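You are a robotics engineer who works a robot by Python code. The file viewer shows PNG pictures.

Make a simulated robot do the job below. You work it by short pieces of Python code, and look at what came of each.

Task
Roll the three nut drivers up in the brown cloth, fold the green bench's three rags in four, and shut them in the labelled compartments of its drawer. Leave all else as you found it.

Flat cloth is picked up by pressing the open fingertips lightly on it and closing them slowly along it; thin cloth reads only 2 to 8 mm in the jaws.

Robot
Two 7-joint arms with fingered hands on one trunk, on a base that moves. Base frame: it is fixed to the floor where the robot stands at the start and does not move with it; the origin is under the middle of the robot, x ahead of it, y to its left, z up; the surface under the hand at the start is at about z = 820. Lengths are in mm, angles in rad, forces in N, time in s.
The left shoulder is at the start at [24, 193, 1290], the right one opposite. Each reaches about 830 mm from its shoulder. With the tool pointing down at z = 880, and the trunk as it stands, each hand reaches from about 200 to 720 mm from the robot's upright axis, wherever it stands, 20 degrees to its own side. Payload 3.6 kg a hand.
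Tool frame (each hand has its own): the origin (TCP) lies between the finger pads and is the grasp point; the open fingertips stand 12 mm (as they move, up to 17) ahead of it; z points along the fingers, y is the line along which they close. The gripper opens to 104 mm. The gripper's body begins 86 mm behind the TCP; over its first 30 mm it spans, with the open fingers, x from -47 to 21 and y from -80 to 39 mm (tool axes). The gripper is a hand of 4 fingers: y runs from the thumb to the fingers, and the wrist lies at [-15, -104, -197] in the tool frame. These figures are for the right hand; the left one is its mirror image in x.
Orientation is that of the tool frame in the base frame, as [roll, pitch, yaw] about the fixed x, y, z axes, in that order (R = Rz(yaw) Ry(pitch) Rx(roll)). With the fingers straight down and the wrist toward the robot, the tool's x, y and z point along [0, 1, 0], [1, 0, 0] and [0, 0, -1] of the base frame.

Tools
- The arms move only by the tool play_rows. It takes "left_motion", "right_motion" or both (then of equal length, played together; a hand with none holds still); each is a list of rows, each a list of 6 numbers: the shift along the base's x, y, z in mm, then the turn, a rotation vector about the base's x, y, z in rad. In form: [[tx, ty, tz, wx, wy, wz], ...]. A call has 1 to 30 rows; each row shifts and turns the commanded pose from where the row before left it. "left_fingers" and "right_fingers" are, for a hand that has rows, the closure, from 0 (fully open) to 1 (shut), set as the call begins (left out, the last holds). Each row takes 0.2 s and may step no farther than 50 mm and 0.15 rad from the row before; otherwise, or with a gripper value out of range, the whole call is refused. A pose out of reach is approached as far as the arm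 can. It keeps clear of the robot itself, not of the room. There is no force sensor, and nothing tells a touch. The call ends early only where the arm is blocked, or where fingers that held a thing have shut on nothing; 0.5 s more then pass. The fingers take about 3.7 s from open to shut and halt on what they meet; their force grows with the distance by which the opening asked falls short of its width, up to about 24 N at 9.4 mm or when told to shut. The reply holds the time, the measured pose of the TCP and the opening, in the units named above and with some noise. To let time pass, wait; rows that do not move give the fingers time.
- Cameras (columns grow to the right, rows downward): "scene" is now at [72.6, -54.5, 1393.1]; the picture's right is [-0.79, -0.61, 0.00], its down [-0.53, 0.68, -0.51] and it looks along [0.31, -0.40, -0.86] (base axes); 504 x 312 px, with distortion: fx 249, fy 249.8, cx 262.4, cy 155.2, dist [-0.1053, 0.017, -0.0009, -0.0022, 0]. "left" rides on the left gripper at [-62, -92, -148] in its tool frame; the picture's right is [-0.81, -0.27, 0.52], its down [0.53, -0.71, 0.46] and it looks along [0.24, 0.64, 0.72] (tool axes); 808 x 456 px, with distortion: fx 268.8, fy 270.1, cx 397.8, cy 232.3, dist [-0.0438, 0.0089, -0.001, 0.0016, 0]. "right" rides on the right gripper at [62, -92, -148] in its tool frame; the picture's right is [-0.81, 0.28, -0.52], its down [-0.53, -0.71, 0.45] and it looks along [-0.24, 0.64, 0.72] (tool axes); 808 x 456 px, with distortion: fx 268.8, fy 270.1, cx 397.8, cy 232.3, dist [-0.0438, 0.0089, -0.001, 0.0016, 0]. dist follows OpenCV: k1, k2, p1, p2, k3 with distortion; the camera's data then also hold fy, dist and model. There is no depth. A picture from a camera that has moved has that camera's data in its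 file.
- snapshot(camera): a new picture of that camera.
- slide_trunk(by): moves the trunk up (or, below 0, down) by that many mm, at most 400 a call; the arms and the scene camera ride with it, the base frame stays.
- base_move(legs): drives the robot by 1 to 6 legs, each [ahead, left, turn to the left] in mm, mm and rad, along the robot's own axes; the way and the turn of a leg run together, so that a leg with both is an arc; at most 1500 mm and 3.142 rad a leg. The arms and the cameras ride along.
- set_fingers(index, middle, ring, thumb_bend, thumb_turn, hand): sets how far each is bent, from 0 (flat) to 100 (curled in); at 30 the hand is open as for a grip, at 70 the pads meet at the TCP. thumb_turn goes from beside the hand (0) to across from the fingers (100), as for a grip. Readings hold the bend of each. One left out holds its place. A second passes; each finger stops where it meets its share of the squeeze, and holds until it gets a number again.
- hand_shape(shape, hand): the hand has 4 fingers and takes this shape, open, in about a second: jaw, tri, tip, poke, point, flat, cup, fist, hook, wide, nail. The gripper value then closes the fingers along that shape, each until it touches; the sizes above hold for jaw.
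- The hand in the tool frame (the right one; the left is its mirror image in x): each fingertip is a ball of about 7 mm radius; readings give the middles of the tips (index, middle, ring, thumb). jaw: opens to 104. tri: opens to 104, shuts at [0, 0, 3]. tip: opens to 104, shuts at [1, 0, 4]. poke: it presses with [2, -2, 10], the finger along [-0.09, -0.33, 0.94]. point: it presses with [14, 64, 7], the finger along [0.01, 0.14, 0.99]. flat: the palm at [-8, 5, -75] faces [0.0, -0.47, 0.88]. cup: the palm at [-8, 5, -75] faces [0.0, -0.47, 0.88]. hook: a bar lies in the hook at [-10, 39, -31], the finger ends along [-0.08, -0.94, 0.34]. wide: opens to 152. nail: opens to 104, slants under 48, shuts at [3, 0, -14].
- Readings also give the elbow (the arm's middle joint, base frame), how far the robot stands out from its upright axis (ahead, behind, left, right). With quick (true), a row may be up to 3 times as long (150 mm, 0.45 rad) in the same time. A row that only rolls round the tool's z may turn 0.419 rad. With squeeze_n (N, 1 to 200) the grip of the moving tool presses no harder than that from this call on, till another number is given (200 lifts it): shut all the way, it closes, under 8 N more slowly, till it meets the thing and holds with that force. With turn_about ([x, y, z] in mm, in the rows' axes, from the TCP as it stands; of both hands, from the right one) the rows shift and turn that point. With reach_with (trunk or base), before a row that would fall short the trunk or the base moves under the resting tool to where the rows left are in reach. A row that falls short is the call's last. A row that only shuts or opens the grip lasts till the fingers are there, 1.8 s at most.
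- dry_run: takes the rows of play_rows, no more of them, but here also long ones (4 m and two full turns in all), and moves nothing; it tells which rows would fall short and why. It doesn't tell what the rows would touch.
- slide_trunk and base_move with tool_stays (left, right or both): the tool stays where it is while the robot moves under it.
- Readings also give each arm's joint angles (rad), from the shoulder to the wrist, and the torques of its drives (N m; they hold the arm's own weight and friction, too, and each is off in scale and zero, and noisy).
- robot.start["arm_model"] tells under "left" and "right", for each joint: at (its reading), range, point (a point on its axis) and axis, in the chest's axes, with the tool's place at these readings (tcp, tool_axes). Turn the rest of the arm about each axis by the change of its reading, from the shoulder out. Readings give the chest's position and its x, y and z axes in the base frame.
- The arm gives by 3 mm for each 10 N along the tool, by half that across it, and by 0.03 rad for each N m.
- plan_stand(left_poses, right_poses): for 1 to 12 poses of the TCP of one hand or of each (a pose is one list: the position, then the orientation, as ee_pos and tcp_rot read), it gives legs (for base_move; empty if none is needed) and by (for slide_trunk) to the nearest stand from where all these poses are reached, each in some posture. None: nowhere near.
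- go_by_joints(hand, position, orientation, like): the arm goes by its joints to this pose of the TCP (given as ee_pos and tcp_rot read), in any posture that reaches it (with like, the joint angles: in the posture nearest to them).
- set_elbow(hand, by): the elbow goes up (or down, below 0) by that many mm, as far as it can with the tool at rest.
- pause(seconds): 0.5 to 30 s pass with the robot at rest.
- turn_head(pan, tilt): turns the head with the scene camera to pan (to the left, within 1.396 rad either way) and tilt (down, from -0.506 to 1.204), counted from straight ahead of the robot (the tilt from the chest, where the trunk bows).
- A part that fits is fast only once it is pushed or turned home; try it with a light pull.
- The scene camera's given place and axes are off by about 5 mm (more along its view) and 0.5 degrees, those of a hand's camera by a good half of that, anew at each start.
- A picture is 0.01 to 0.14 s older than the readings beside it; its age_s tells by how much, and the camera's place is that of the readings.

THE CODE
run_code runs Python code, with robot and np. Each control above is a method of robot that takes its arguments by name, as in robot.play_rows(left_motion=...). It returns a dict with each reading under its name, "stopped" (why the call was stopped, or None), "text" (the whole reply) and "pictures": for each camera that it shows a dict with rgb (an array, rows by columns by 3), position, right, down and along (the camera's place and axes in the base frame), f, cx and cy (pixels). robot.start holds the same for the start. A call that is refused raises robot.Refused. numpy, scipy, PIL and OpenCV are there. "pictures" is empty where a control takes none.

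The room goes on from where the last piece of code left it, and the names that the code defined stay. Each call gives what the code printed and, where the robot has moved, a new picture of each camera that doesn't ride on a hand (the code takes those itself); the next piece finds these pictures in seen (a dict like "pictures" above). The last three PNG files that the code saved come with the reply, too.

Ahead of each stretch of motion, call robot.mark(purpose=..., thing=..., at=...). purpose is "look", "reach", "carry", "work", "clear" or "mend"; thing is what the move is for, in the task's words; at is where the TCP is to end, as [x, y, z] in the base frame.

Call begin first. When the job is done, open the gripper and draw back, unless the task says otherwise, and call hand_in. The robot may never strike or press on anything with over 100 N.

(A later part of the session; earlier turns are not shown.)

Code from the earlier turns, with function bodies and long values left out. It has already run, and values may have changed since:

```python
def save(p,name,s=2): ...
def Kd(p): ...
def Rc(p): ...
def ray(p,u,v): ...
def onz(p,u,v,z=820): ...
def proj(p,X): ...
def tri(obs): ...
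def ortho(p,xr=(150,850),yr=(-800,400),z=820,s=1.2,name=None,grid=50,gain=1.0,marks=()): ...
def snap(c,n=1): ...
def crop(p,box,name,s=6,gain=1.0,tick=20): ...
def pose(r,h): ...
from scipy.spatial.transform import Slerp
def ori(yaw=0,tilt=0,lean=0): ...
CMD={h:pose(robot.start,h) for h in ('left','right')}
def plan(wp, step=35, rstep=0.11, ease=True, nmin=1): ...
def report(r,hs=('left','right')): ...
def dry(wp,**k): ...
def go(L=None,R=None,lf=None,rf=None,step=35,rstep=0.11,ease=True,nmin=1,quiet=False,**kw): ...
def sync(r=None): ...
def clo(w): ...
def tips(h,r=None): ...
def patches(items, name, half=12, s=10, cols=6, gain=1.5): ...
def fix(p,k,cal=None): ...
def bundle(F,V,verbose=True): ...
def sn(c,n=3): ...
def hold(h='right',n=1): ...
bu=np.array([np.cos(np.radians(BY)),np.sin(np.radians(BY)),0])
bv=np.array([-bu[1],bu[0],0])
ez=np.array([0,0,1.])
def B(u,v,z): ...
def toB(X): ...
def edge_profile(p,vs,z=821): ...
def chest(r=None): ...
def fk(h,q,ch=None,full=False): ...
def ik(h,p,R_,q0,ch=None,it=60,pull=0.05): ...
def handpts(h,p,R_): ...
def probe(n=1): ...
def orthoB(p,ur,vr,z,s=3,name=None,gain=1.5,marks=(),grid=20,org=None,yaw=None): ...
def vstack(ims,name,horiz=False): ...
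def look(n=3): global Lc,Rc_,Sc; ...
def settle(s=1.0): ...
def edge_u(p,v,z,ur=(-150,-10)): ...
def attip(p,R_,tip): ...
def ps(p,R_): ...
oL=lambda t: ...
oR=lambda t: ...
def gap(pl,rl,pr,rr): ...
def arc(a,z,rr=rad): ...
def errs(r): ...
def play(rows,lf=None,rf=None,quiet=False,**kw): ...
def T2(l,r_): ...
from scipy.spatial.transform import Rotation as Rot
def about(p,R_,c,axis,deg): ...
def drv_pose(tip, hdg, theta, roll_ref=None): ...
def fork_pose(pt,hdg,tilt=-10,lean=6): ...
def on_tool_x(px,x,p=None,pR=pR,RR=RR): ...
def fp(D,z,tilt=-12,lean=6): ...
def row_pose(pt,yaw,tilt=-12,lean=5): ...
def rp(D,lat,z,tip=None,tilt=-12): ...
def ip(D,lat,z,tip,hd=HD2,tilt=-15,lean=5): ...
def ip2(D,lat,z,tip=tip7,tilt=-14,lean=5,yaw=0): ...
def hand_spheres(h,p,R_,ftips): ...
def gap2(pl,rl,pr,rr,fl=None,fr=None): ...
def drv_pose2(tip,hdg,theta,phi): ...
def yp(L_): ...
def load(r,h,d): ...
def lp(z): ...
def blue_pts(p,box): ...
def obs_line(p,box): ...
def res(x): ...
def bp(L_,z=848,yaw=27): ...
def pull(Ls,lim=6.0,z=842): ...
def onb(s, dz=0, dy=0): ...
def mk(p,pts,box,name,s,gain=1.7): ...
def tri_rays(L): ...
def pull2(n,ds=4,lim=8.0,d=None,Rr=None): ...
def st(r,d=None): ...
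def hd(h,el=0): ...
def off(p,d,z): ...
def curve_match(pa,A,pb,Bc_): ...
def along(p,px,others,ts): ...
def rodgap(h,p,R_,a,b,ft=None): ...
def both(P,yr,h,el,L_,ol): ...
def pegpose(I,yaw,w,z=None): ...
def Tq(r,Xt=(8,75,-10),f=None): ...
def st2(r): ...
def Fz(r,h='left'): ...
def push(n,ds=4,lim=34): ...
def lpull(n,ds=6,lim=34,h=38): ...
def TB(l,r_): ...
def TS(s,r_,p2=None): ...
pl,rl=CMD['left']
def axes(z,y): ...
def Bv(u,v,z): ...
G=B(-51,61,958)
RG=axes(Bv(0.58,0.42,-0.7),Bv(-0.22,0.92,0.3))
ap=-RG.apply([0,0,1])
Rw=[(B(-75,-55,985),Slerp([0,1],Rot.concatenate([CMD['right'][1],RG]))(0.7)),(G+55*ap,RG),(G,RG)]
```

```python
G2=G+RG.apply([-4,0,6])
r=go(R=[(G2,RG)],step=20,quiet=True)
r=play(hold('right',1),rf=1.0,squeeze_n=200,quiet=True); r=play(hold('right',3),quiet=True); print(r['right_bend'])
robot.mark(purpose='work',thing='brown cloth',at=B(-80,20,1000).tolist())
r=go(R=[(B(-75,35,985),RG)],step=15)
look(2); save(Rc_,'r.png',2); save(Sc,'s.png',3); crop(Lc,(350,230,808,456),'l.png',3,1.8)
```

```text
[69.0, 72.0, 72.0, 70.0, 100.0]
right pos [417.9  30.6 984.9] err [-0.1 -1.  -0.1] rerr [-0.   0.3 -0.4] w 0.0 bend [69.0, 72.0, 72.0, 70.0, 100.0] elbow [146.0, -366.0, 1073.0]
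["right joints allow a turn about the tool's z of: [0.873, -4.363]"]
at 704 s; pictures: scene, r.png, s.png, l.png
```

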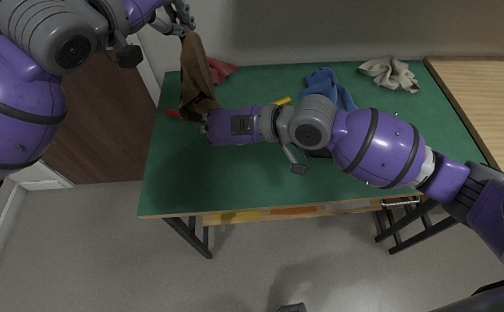

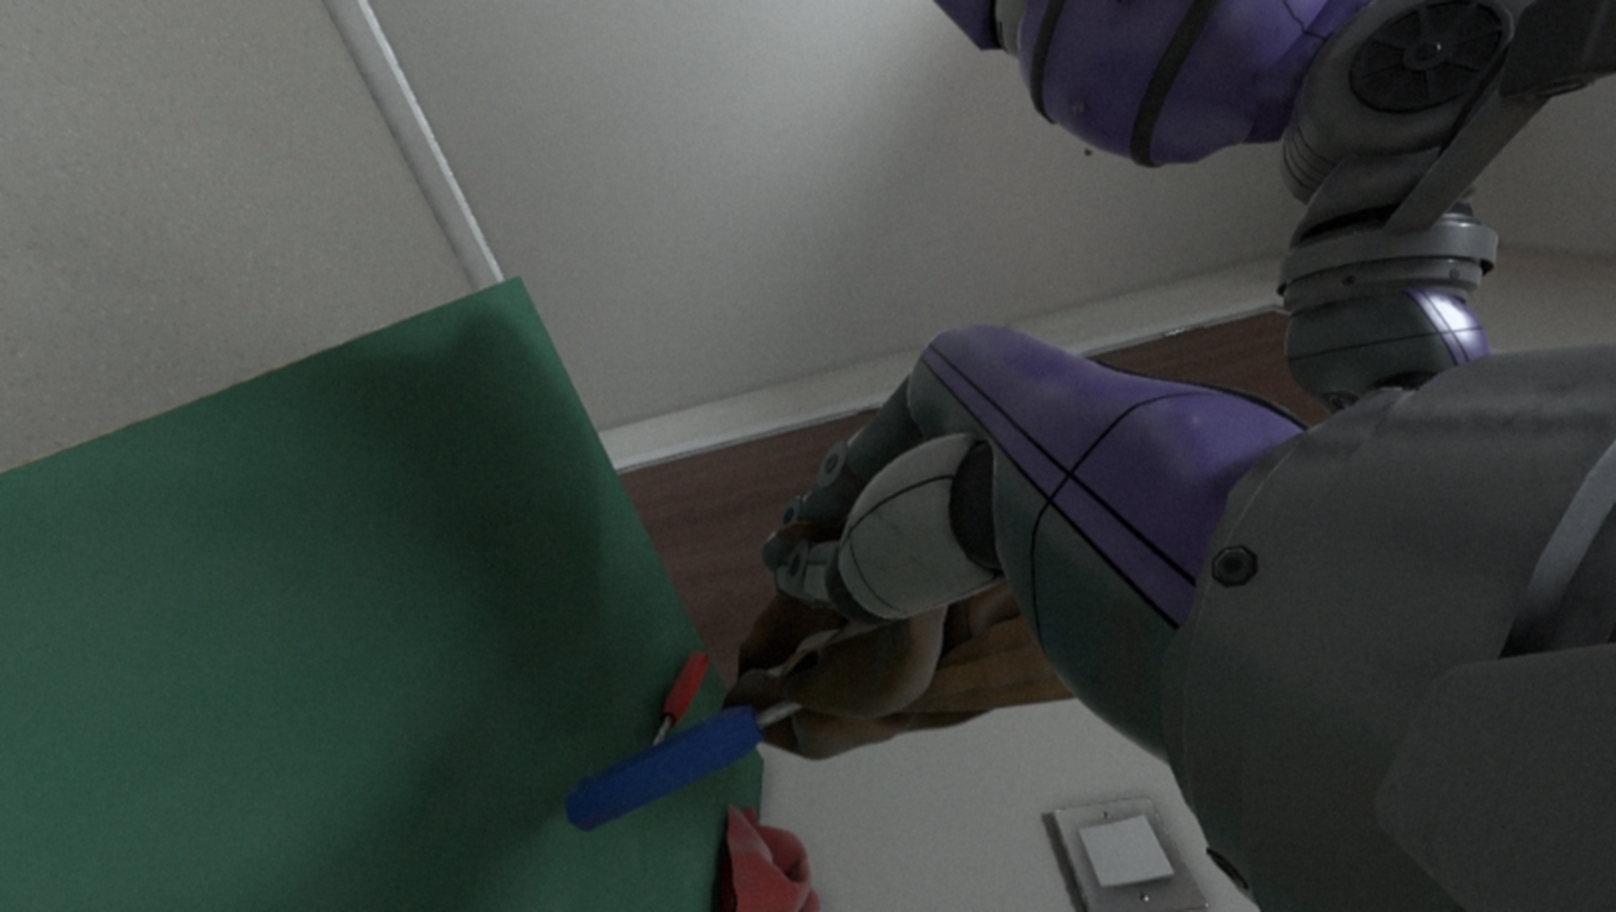

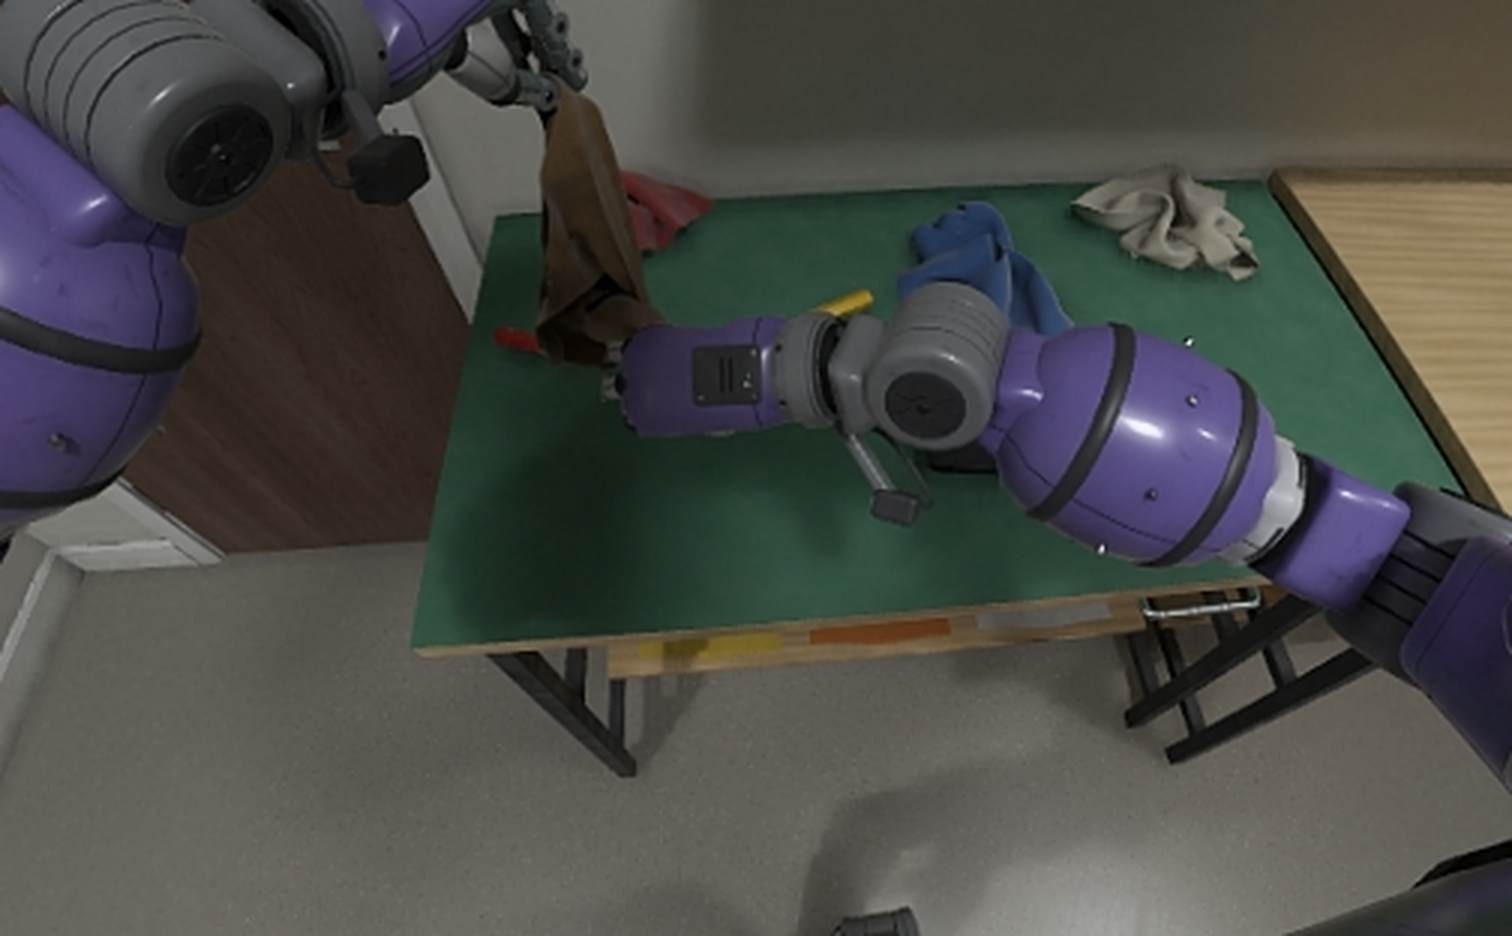

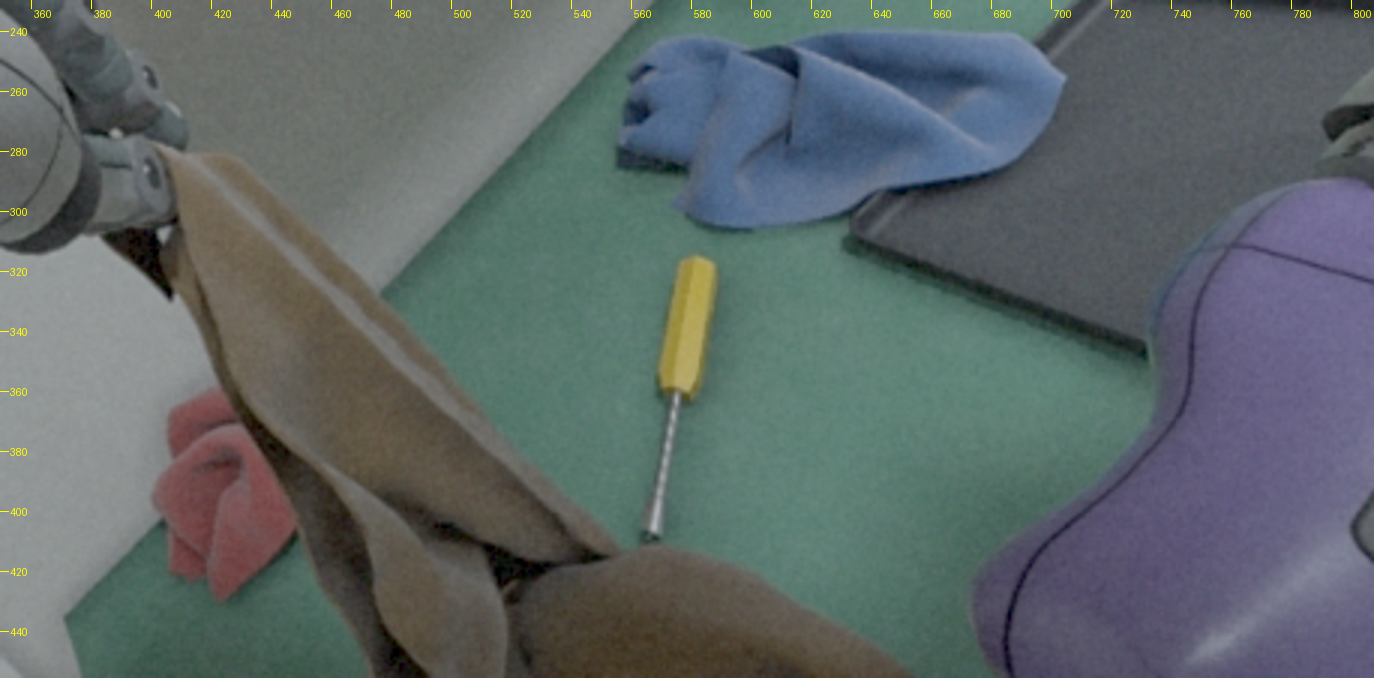

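```python
Lw=[(B(15,110,1130),ori(-42,-33,0)),(B(5,150,1090),ori(-45,-30,0))]
Rw=[(B(-50,-30,1040),Slerp([0,1],Rot.concatenate([RG,ori(65,-35,0)]))(0.5)),(B(-15,-90,1085),ori(65,-35,0))]
print(np.linalg.norm(CMD['left'][0]-CMD['right'][0]),[ (round(np.linalg.norm(a[0]-b[0])),gap2(a[0],a[1],b[0],b[1])) for a,b in zip(Lw,Rw)])
d=dry({'left':Lw,'right':Rw})
if 'every row' in d['text']:
    robot.mark(purpose='work',thing='brown cloth',at=Rw[-1][0].tolist())
    r=go(L=Lw,R=Rw,step=16,rstep=0.08)
    robot.pause(seconds=1)
    look(2); save(Rc_,'r.png',2); crop(Sc,(120,0,380,200),'s.png',5,1.6); save(Lc,'l.png',2)
```

```text
209.46360065653434 [(179, (np.float64(131.0), 0, 12)), (241, (np.float64(208.8), 1, 1))]
dry 8 every row is in reach
left fingertips at the last pose, as now bent (base frame): [[512.0, 127.0, 1089.0], [521.0, 140.0, 1087.0], [531.0, 155.0, 1090.0], [508.0, 139.0, 1083.0]]
right fingertips at the last pose, as now bent (base frame): [[458.0, -92.0, 1084.0], [471.0, -103.0, 1081.0], [486.0, -112.0, 1085.0], [462.0, -100.0, 1083.0]]
left pos [ 511.5  135.4 1089.2] err [-0.4 -0.1 -0.8] rerr [ 0.1 -0.1  0.6] w 0.0 bend [68.0, 71.0, 72.0, 70.0, 100.0] elbow [150.0, 438.0, 1163.0]
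right pos [ 461.9 -100.5 1085.1] err [ 0.3 -0.5  0.1] rerr [ 0.   0.2 -0. ] w 0.0 bend [69.0, 72.0, 72.0, 70.0, 100.0] elbow [143.0, -427.0, 1139.0]
["left joints allow a turn about the tool's z of: [2.967, -1.92]", "right joints allow a turn about the tool's z of: [0.349, -2.618]"]
at 709 s; pictures: scene, r.png, s.png, l.png
```

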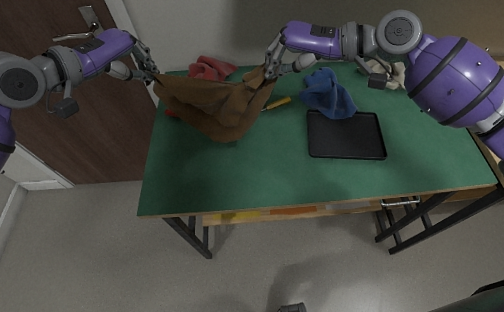

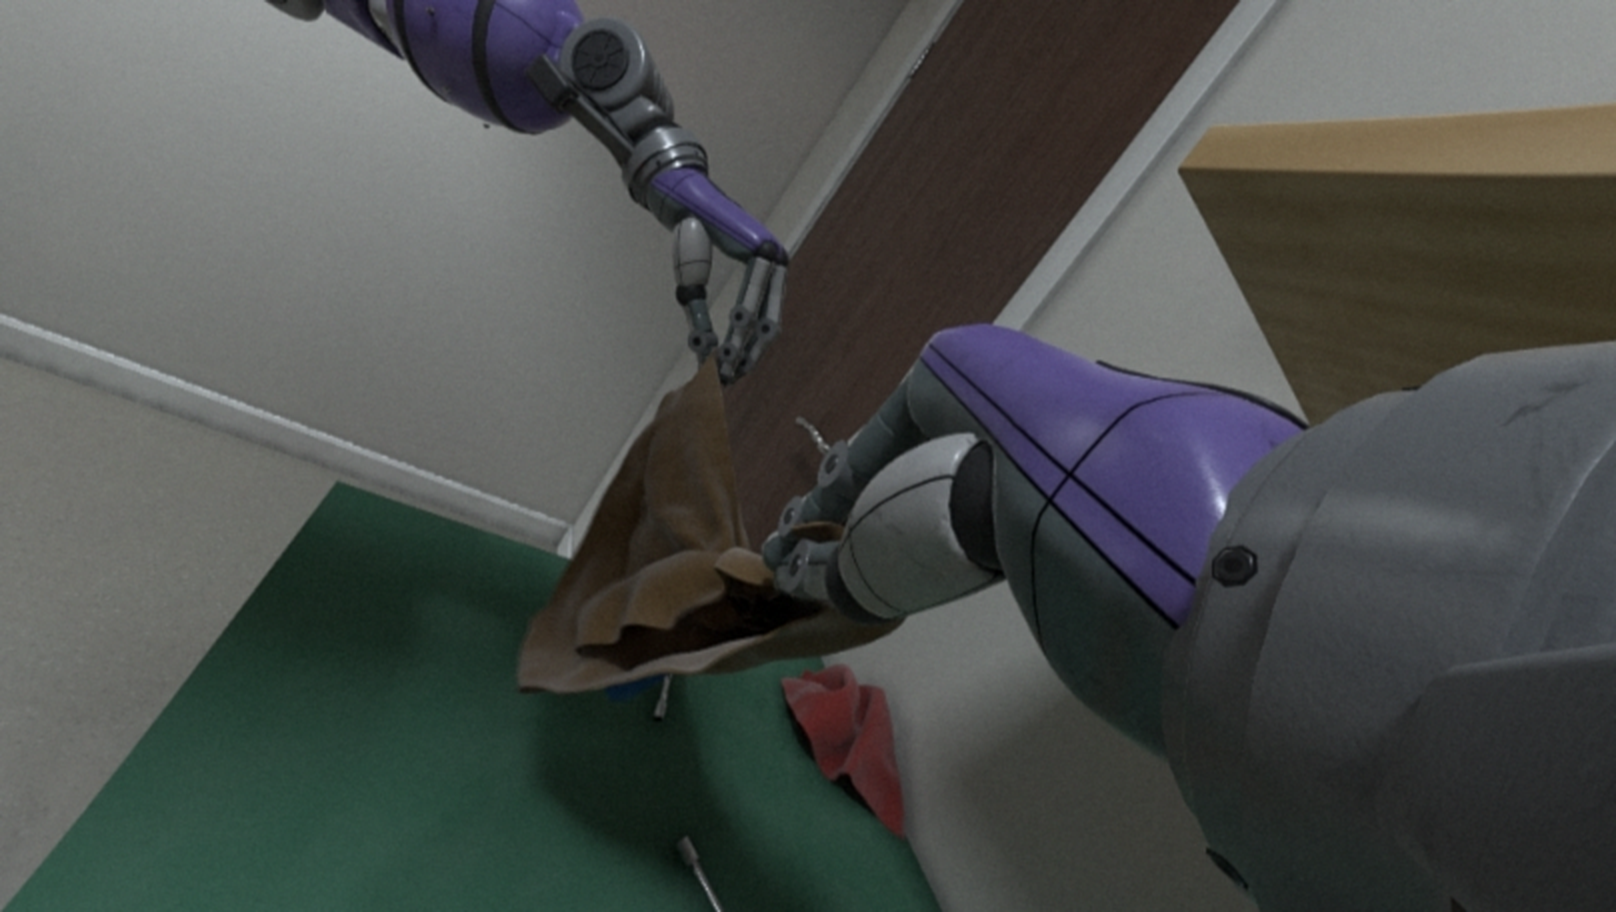

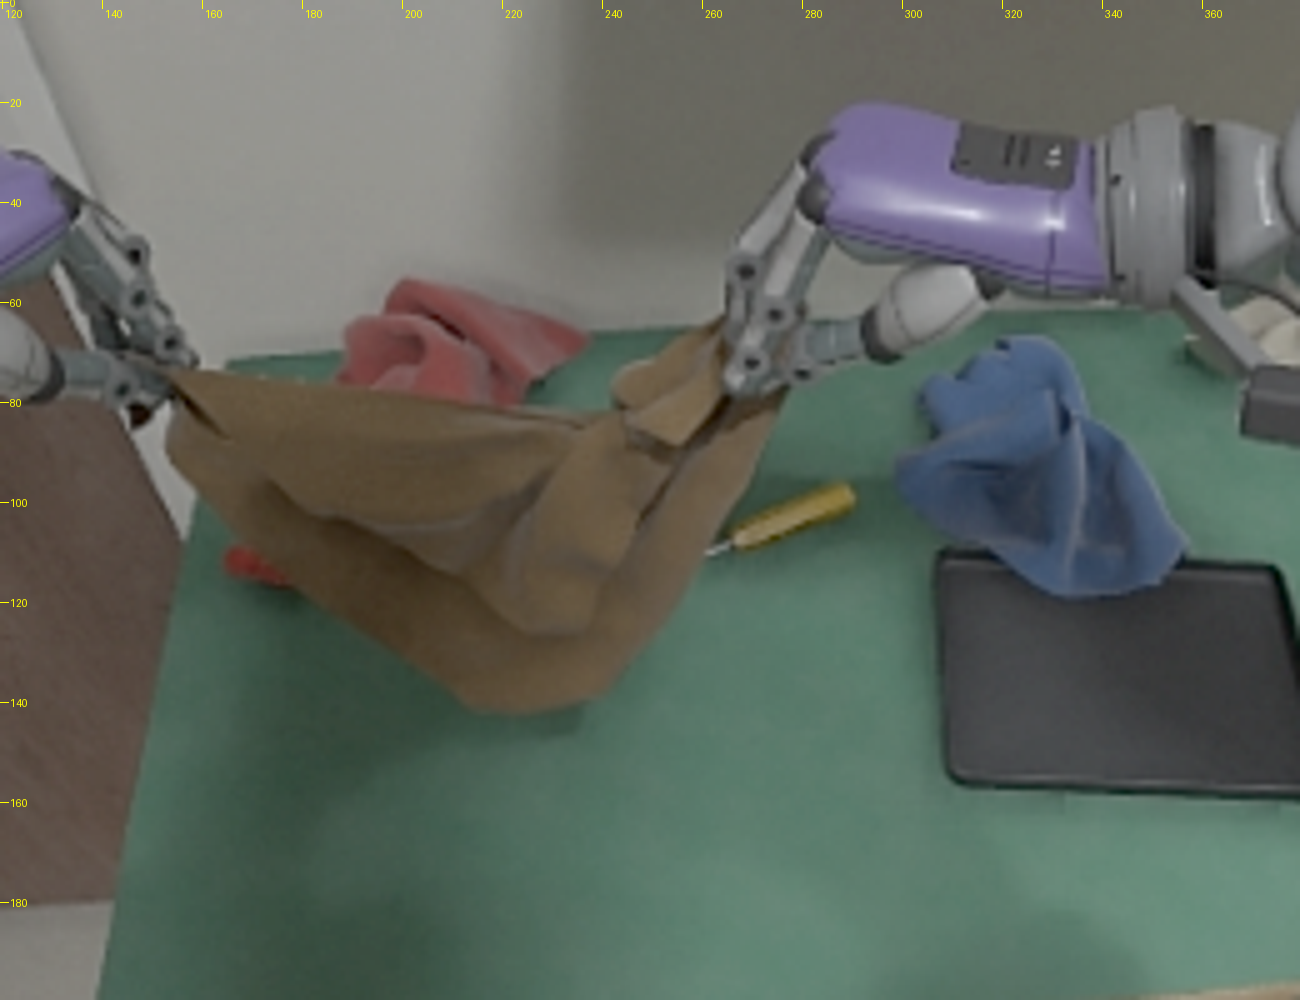

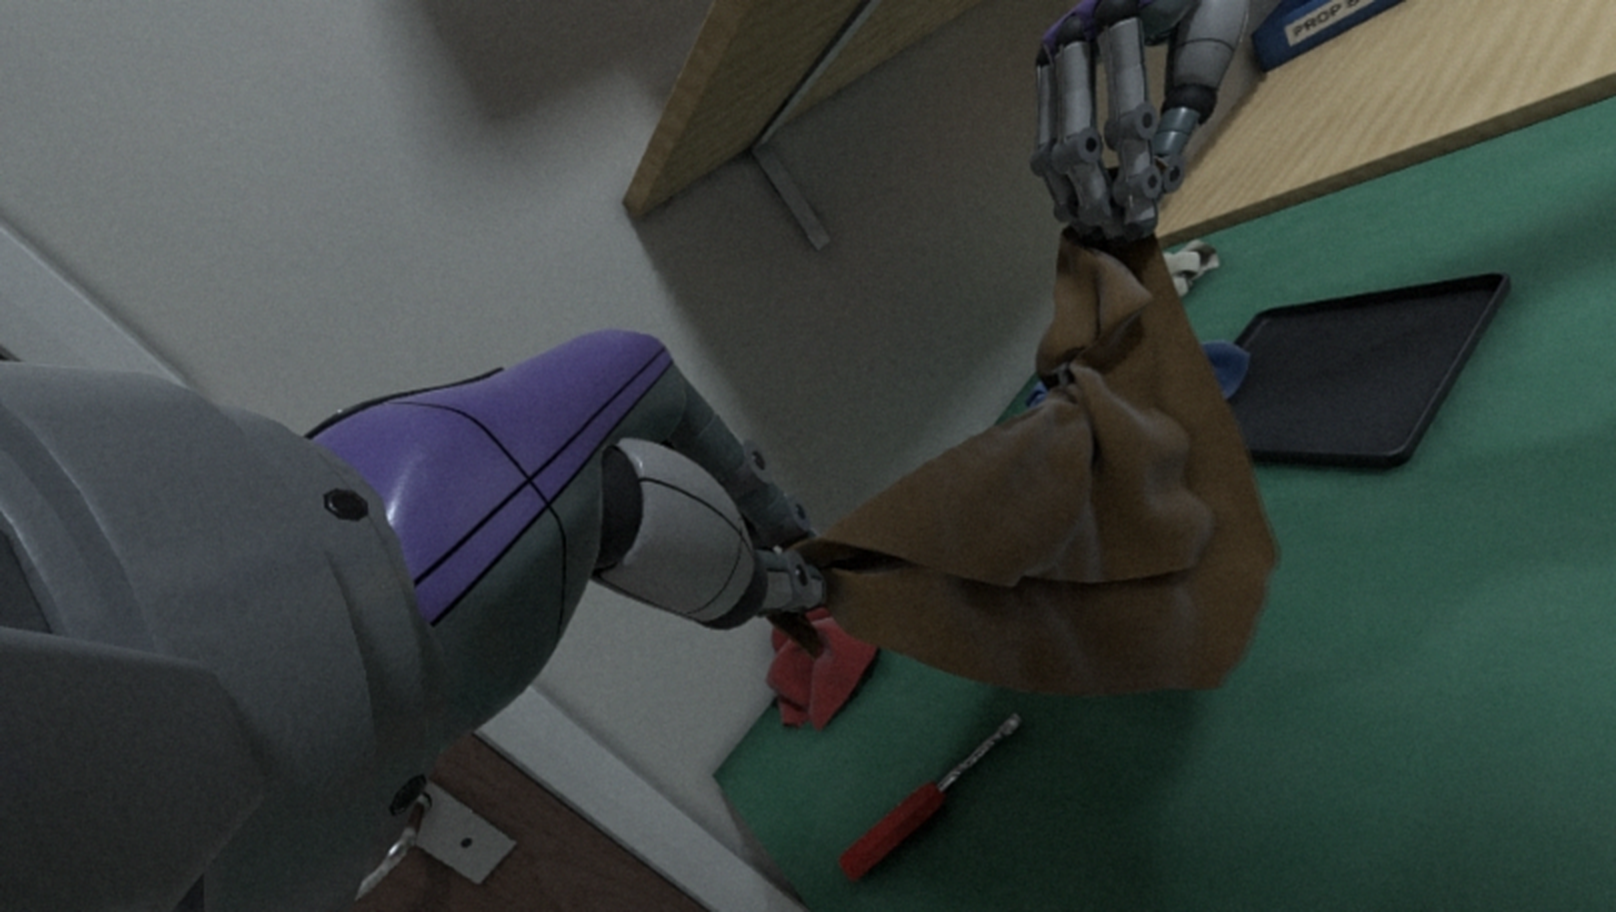

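```python
look(5)
crop(Lc,(480,100,650,300),'l.png',5,2.0); crop(Rc_,(240,160,470,370),'r.png',4,2.0); crop(Sc,(190,50,300,150),'s.png',8,1.8)
```

```text
at 710 s; pictures: l.png, r.png, s.png
```

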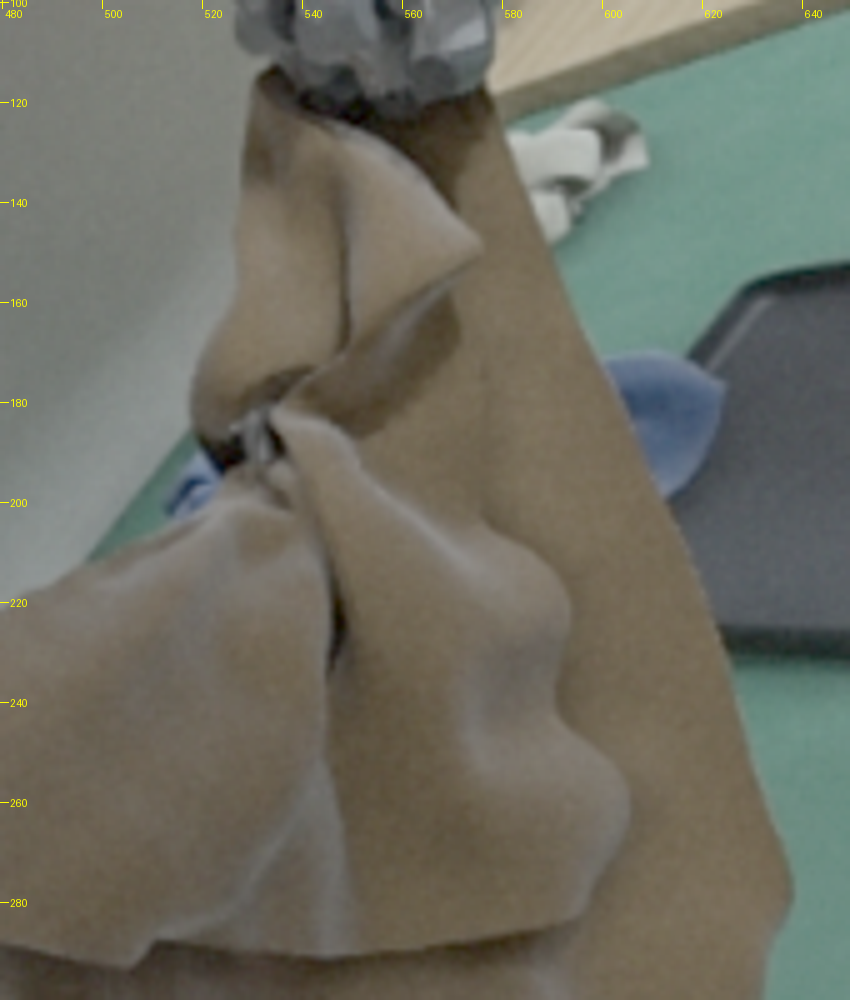

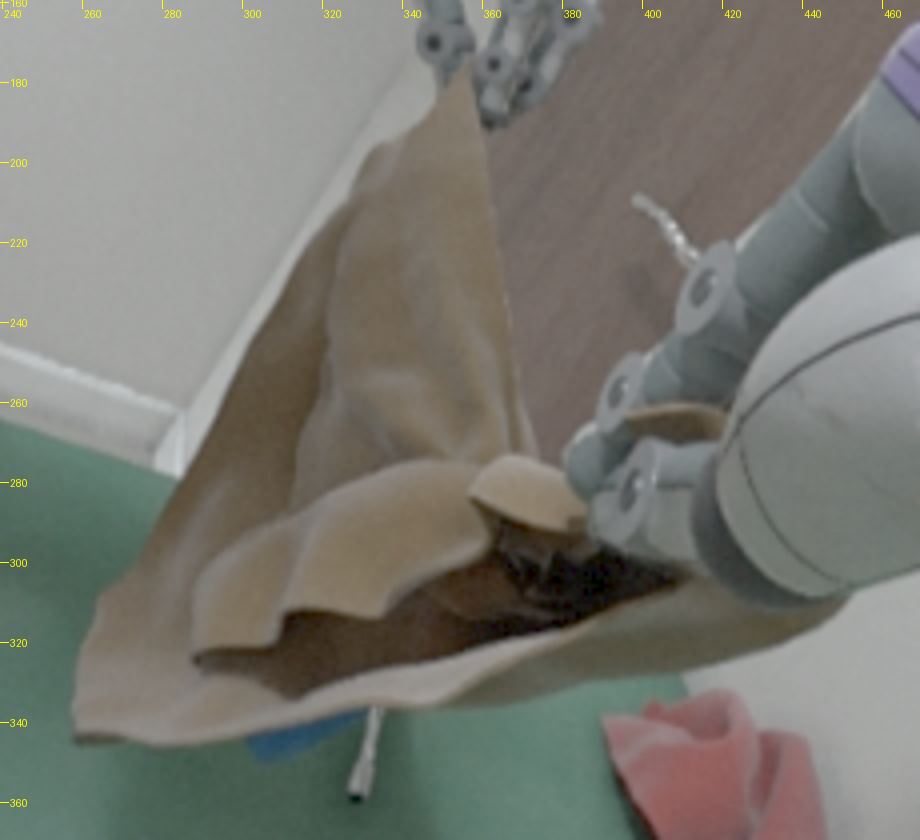

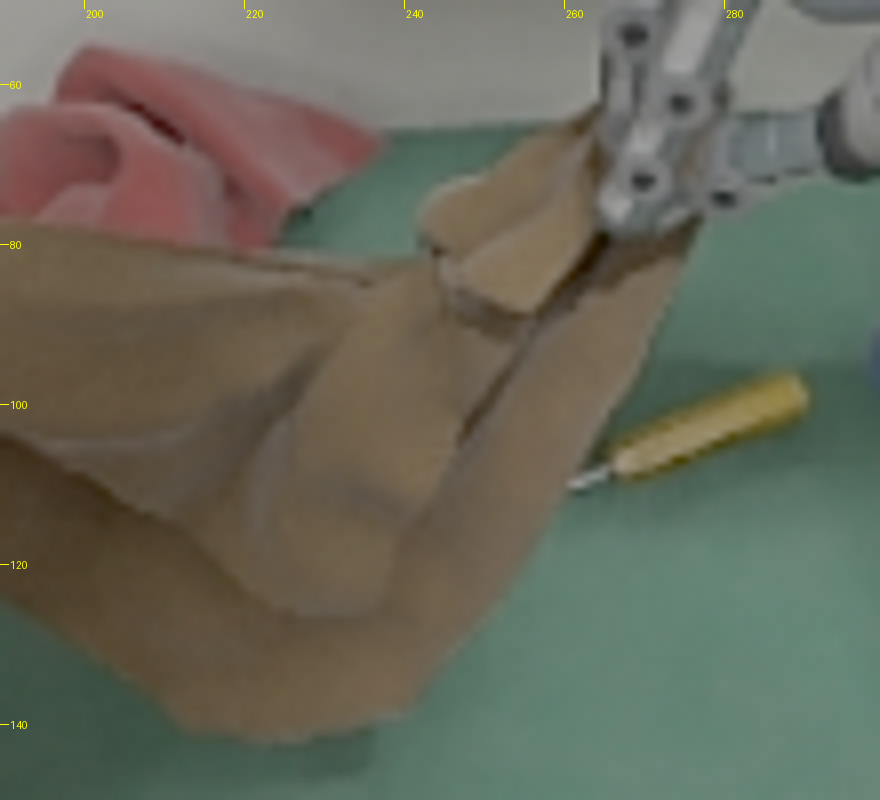

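```python
def spread(n,ds=8,lim=7.5,dirv=None):
    for i in range(n):
        d=CMD['left'][0]-CMD['right'][0]; d/=np.linalg.norm(d)
        r=go(L=[(CMD['left'][0]+d*ds/2,CMD['left'][1])],R=[(CMD['right'][0]-d*ds/2,CMD['right'][1])],step=8,quiet=True)
        D=np.linalg.norm(pose(r,'left')[0]-pose(r,'right')[0]); Dc=np.linalg.norm(CMD['left'][0]-CMD['right'][0])
        print('D',round(D,1),'err',round(Dc-D,1),r['left_bend'][:4],r['right_bend'][:4],r['stopped'])
        if r['stopped'] or Dc-D>lim: break
    return r
robot.mark(purpose='mend',thing='brown cloth hooked on the blue driver',at=(CMD['right'][0]-25*bv).tolist())
r=spread(4,14,6)
look(3); crop(Lc,(380,60,700,370),'l.png',3,2.0); crop(Rc_,(240,140,470,370),'r.png',4,2.0); crop(Sc,(120,30,320,170),'s.png',6,1.8)
```

```text
D 255.5 err -0.6 [68.0, 71.0, 72.0, 70.0] [69.0, 72.0, 72.0, 70.0] None
D 268.6 err 0.3 [68.0, 71.0, 72.0, 70.0] [69.0, 72.0, 72.0, 70.0] None
D 283.5 err -0.6 [68.0, 71.0, 72.0, 70.0] [69.0, 72.0, 71.0, 70.0] None
D 296.6 err 0.3 [68.0, 71.0, 72.0, 70.0] [69.0, 72.0, 71.0, 70.0] None
at 715 s; pictures: scene, l.png, r.png, s.png
```

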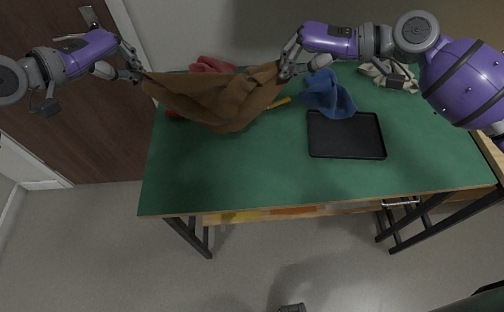

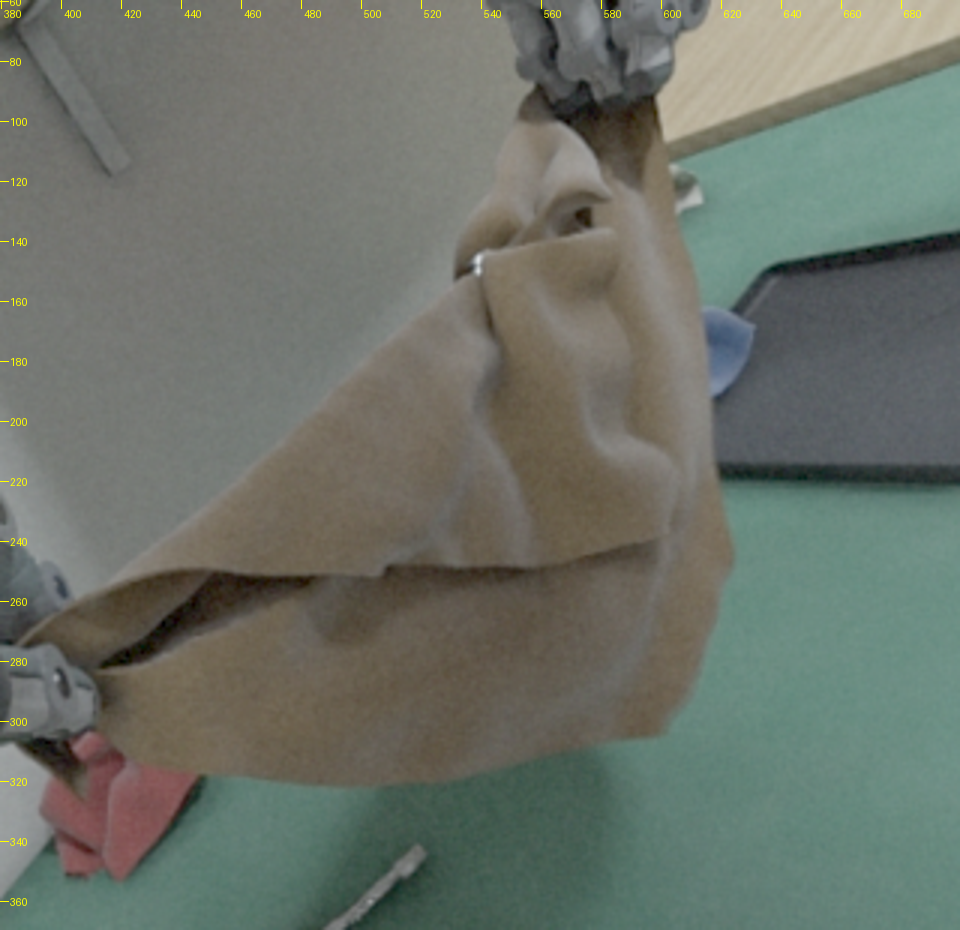

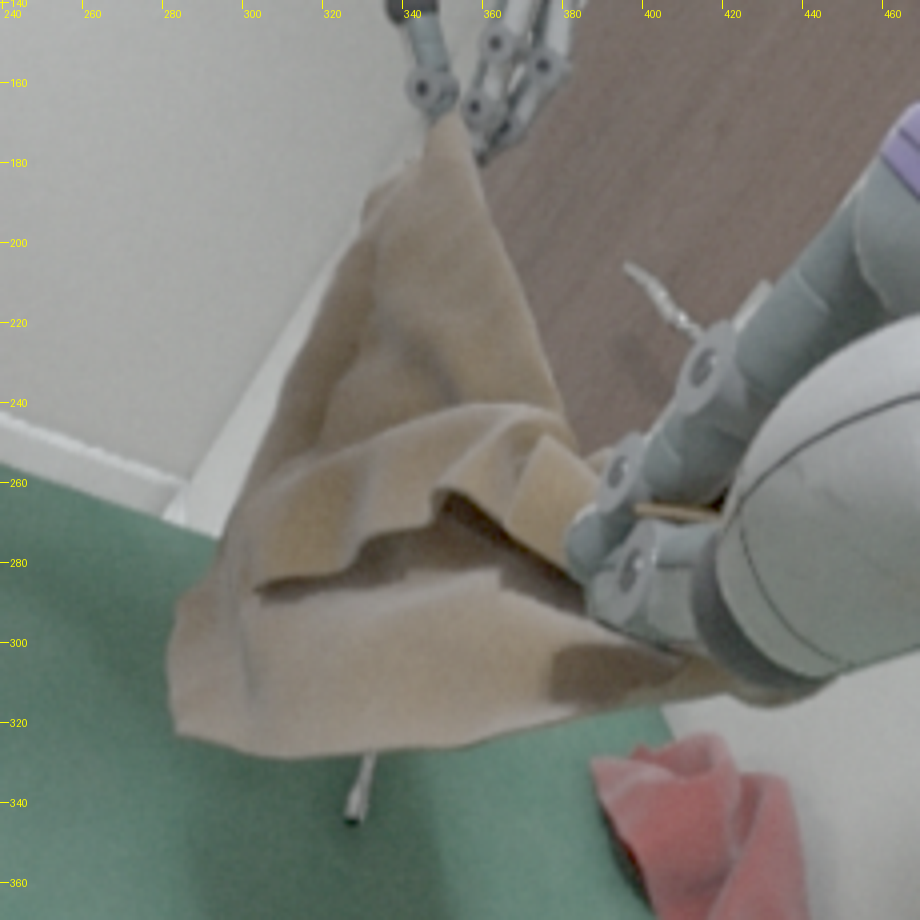

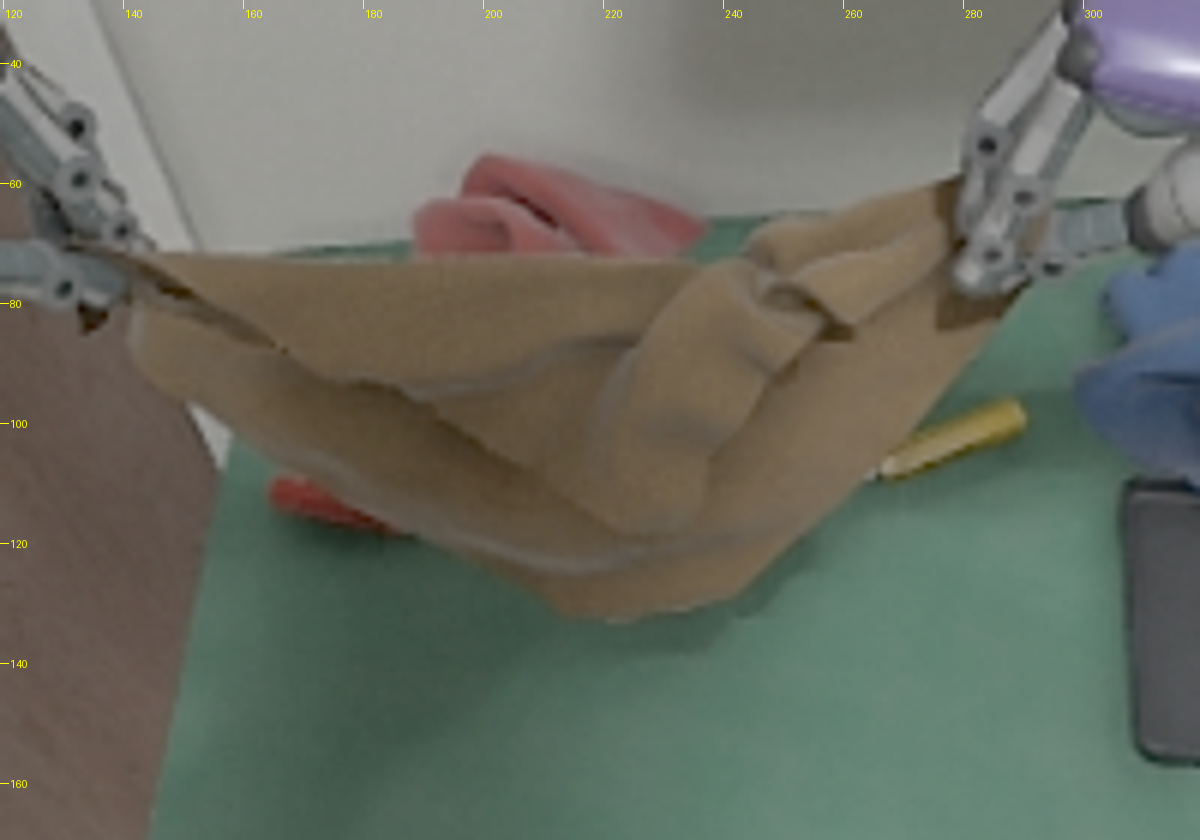

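```python
r=spread(5,14,4)
look(3); crop(Lc,(380,20,700,340),'l.png',3,2.0); crop(Rc_,(240,120,470,350),'r.png',4,2.0); crop(Sc,(100,30,340,170),'s.png',6,1.8)
```

```text
D 310.7 err 0.2 [68.0, 71.0, 72.0, 70.0] [69.0, 72.0, 71.0, 70.0] None
D 323.6 err 1.3 [68.0, 71.0, 72.0, 70.0] [69.0, 72.0, 71.0, 70.0] None
D 336.1 err 2.8 [67.0, 71.0, 72.0, 70.0] [69.0, 72.0, 71.0, 70.0] None
D 348.2 err 4.6 [67.0, 71.0, 72.0, 70.0] [69.0, 72.0, 70.0, 70.0] None
at 719 s; pictures: scene, l.png, r.png, s.png
```

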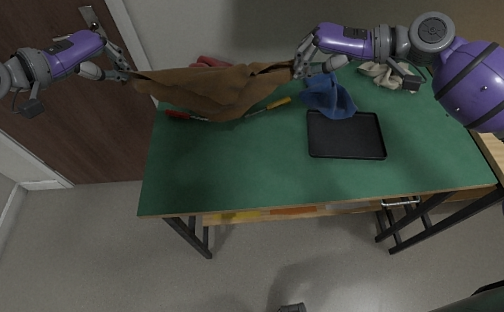

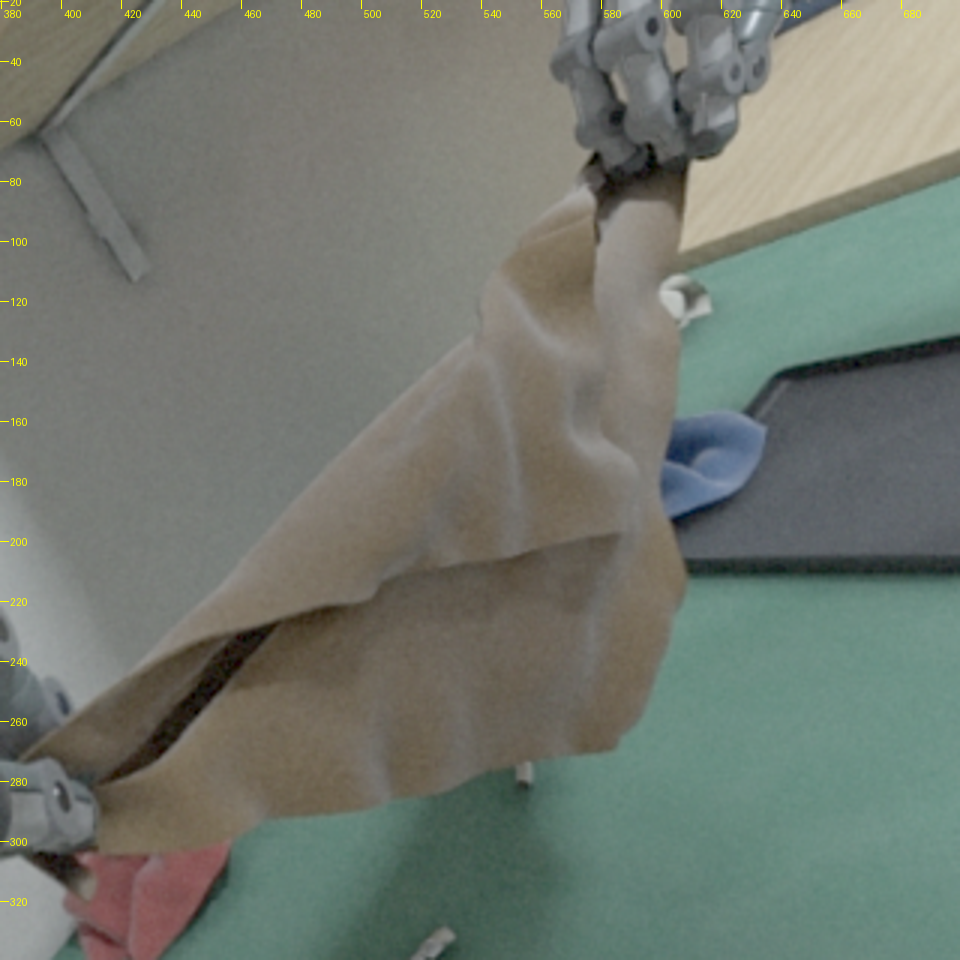

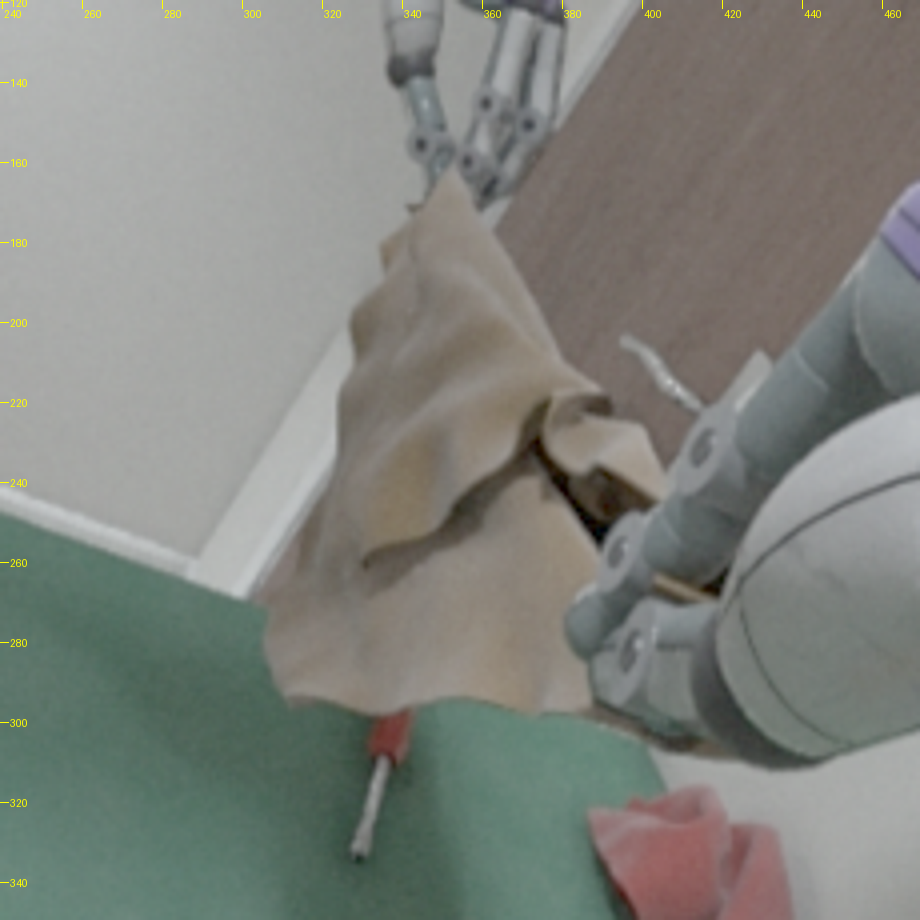

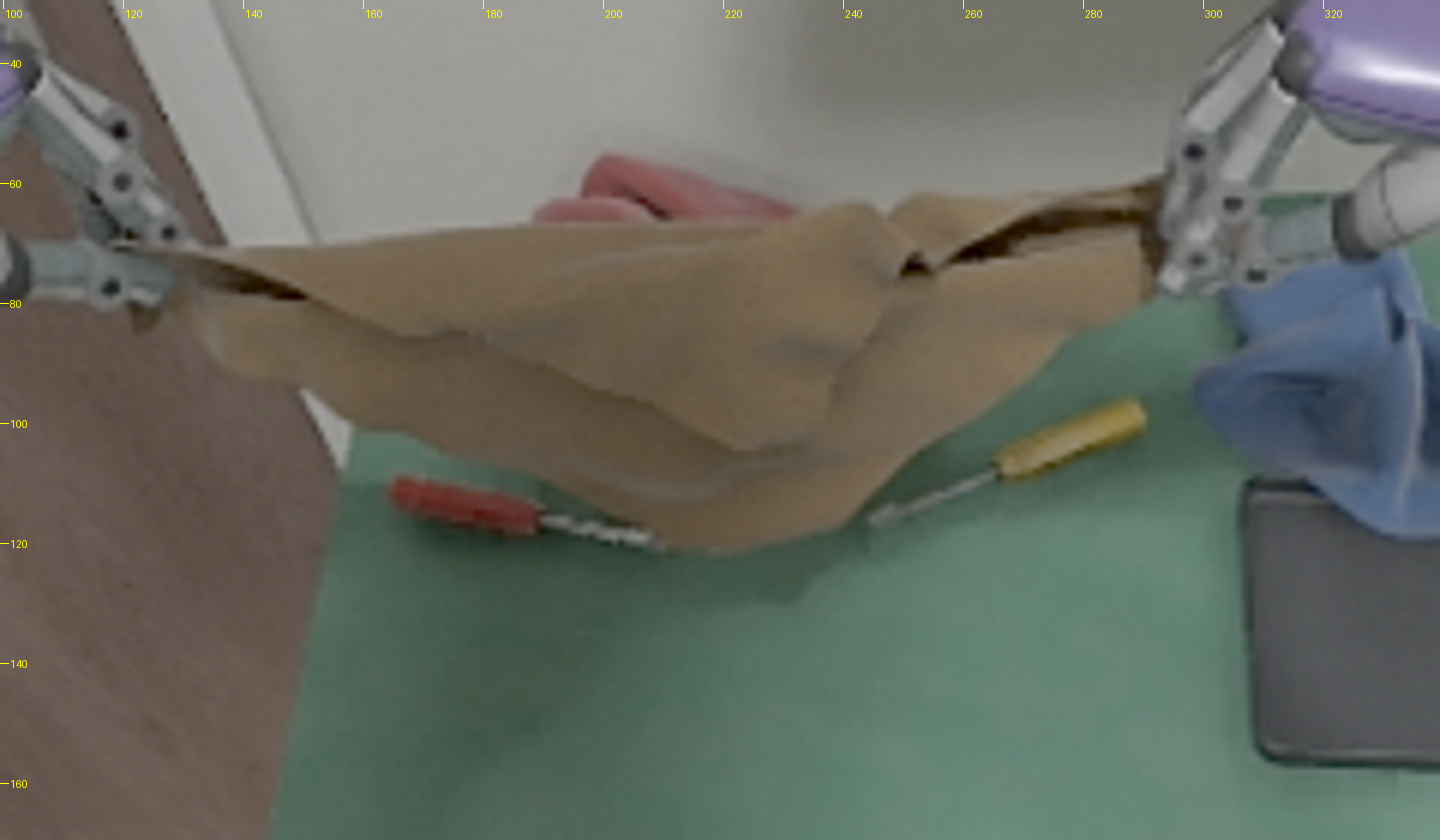

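```python
pl,rl=CMD['left']; pr,rr=CMD['right']; print(toB(pl),toB(pr))
Lw=[(B(25,203,1030),rl),(B(-20,203,960),ori(-45,-25,0)),(B(-85,203,890),ori(-45,-18,0)),(B(-140,203,850),ori(-45,-12,0))]
Rw=[(B(20,-142,1030),rr),(B(-20,-142,960),ori(65,-28,0)),(B(-85,-142,890),ori(62,-20,0)),(B(-140,-142,852),ori(60,-12,0))]
d=dry({'left':Lw,'right':Rw})
if 'every row' in d['text']:
    robot.mark(purpose='work',thing='brown cloth',at=Rw[-1][0].tolist())
    r=go(L=Lw,R=Rw,step=18,rstep=0.08)
    look(4); save(Rc_,'r.png',2); orthoB(Sc,(-220,180),(-200,260),825,2.5,'s.png',1.5); save(Lc,'l.png',2)
```

```text
[   9.64954492  205.79453907 1091.16238623] [ -19.64954492 -145.79453907 1083.83761377]
dry 11 every row is in reach
left fingertips at the last pose, as now bent (base frame): [[374.0, 197.0, 847.0], [383.0, 212.0, 846.0], [393.0, 226.0, 850.0], [370.0, 209.0, 845.0]]
right fingertips at the last pose, as now bent (base frame): [[328.0, -128.0, 849.0], [340.0, -141.0, 848.0], [358.0, -146.0, 850.0], [332.0, -137.0, 849.0]]
left pos [374.  204.5 850.4] err [-0.8 -2.   0.4] rerr [-0.3 -0.1  0.5] w 0.0 bend [66.0, 71.0, 72.0, 70.0, 100.0] elbow [59.0, 460.0, 1136.0]
right pos [ 332.3 -134.   852.7] err [1.3 1.7 0.7] rerr [0.2 0.2 0.3] w 0.0 bend [69.0, 72.0, 70.0, 70.0, 100.0] elbow [64.0, -443.0, 1113.0]
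["left joints allow a turn about the tool's z of: [0.0, 0.0]", "right joints allow a turn about the tool's z of: [1.745, -4.014]"]
at 723 s; pictures: scene, r.png, s.png, l.png
```

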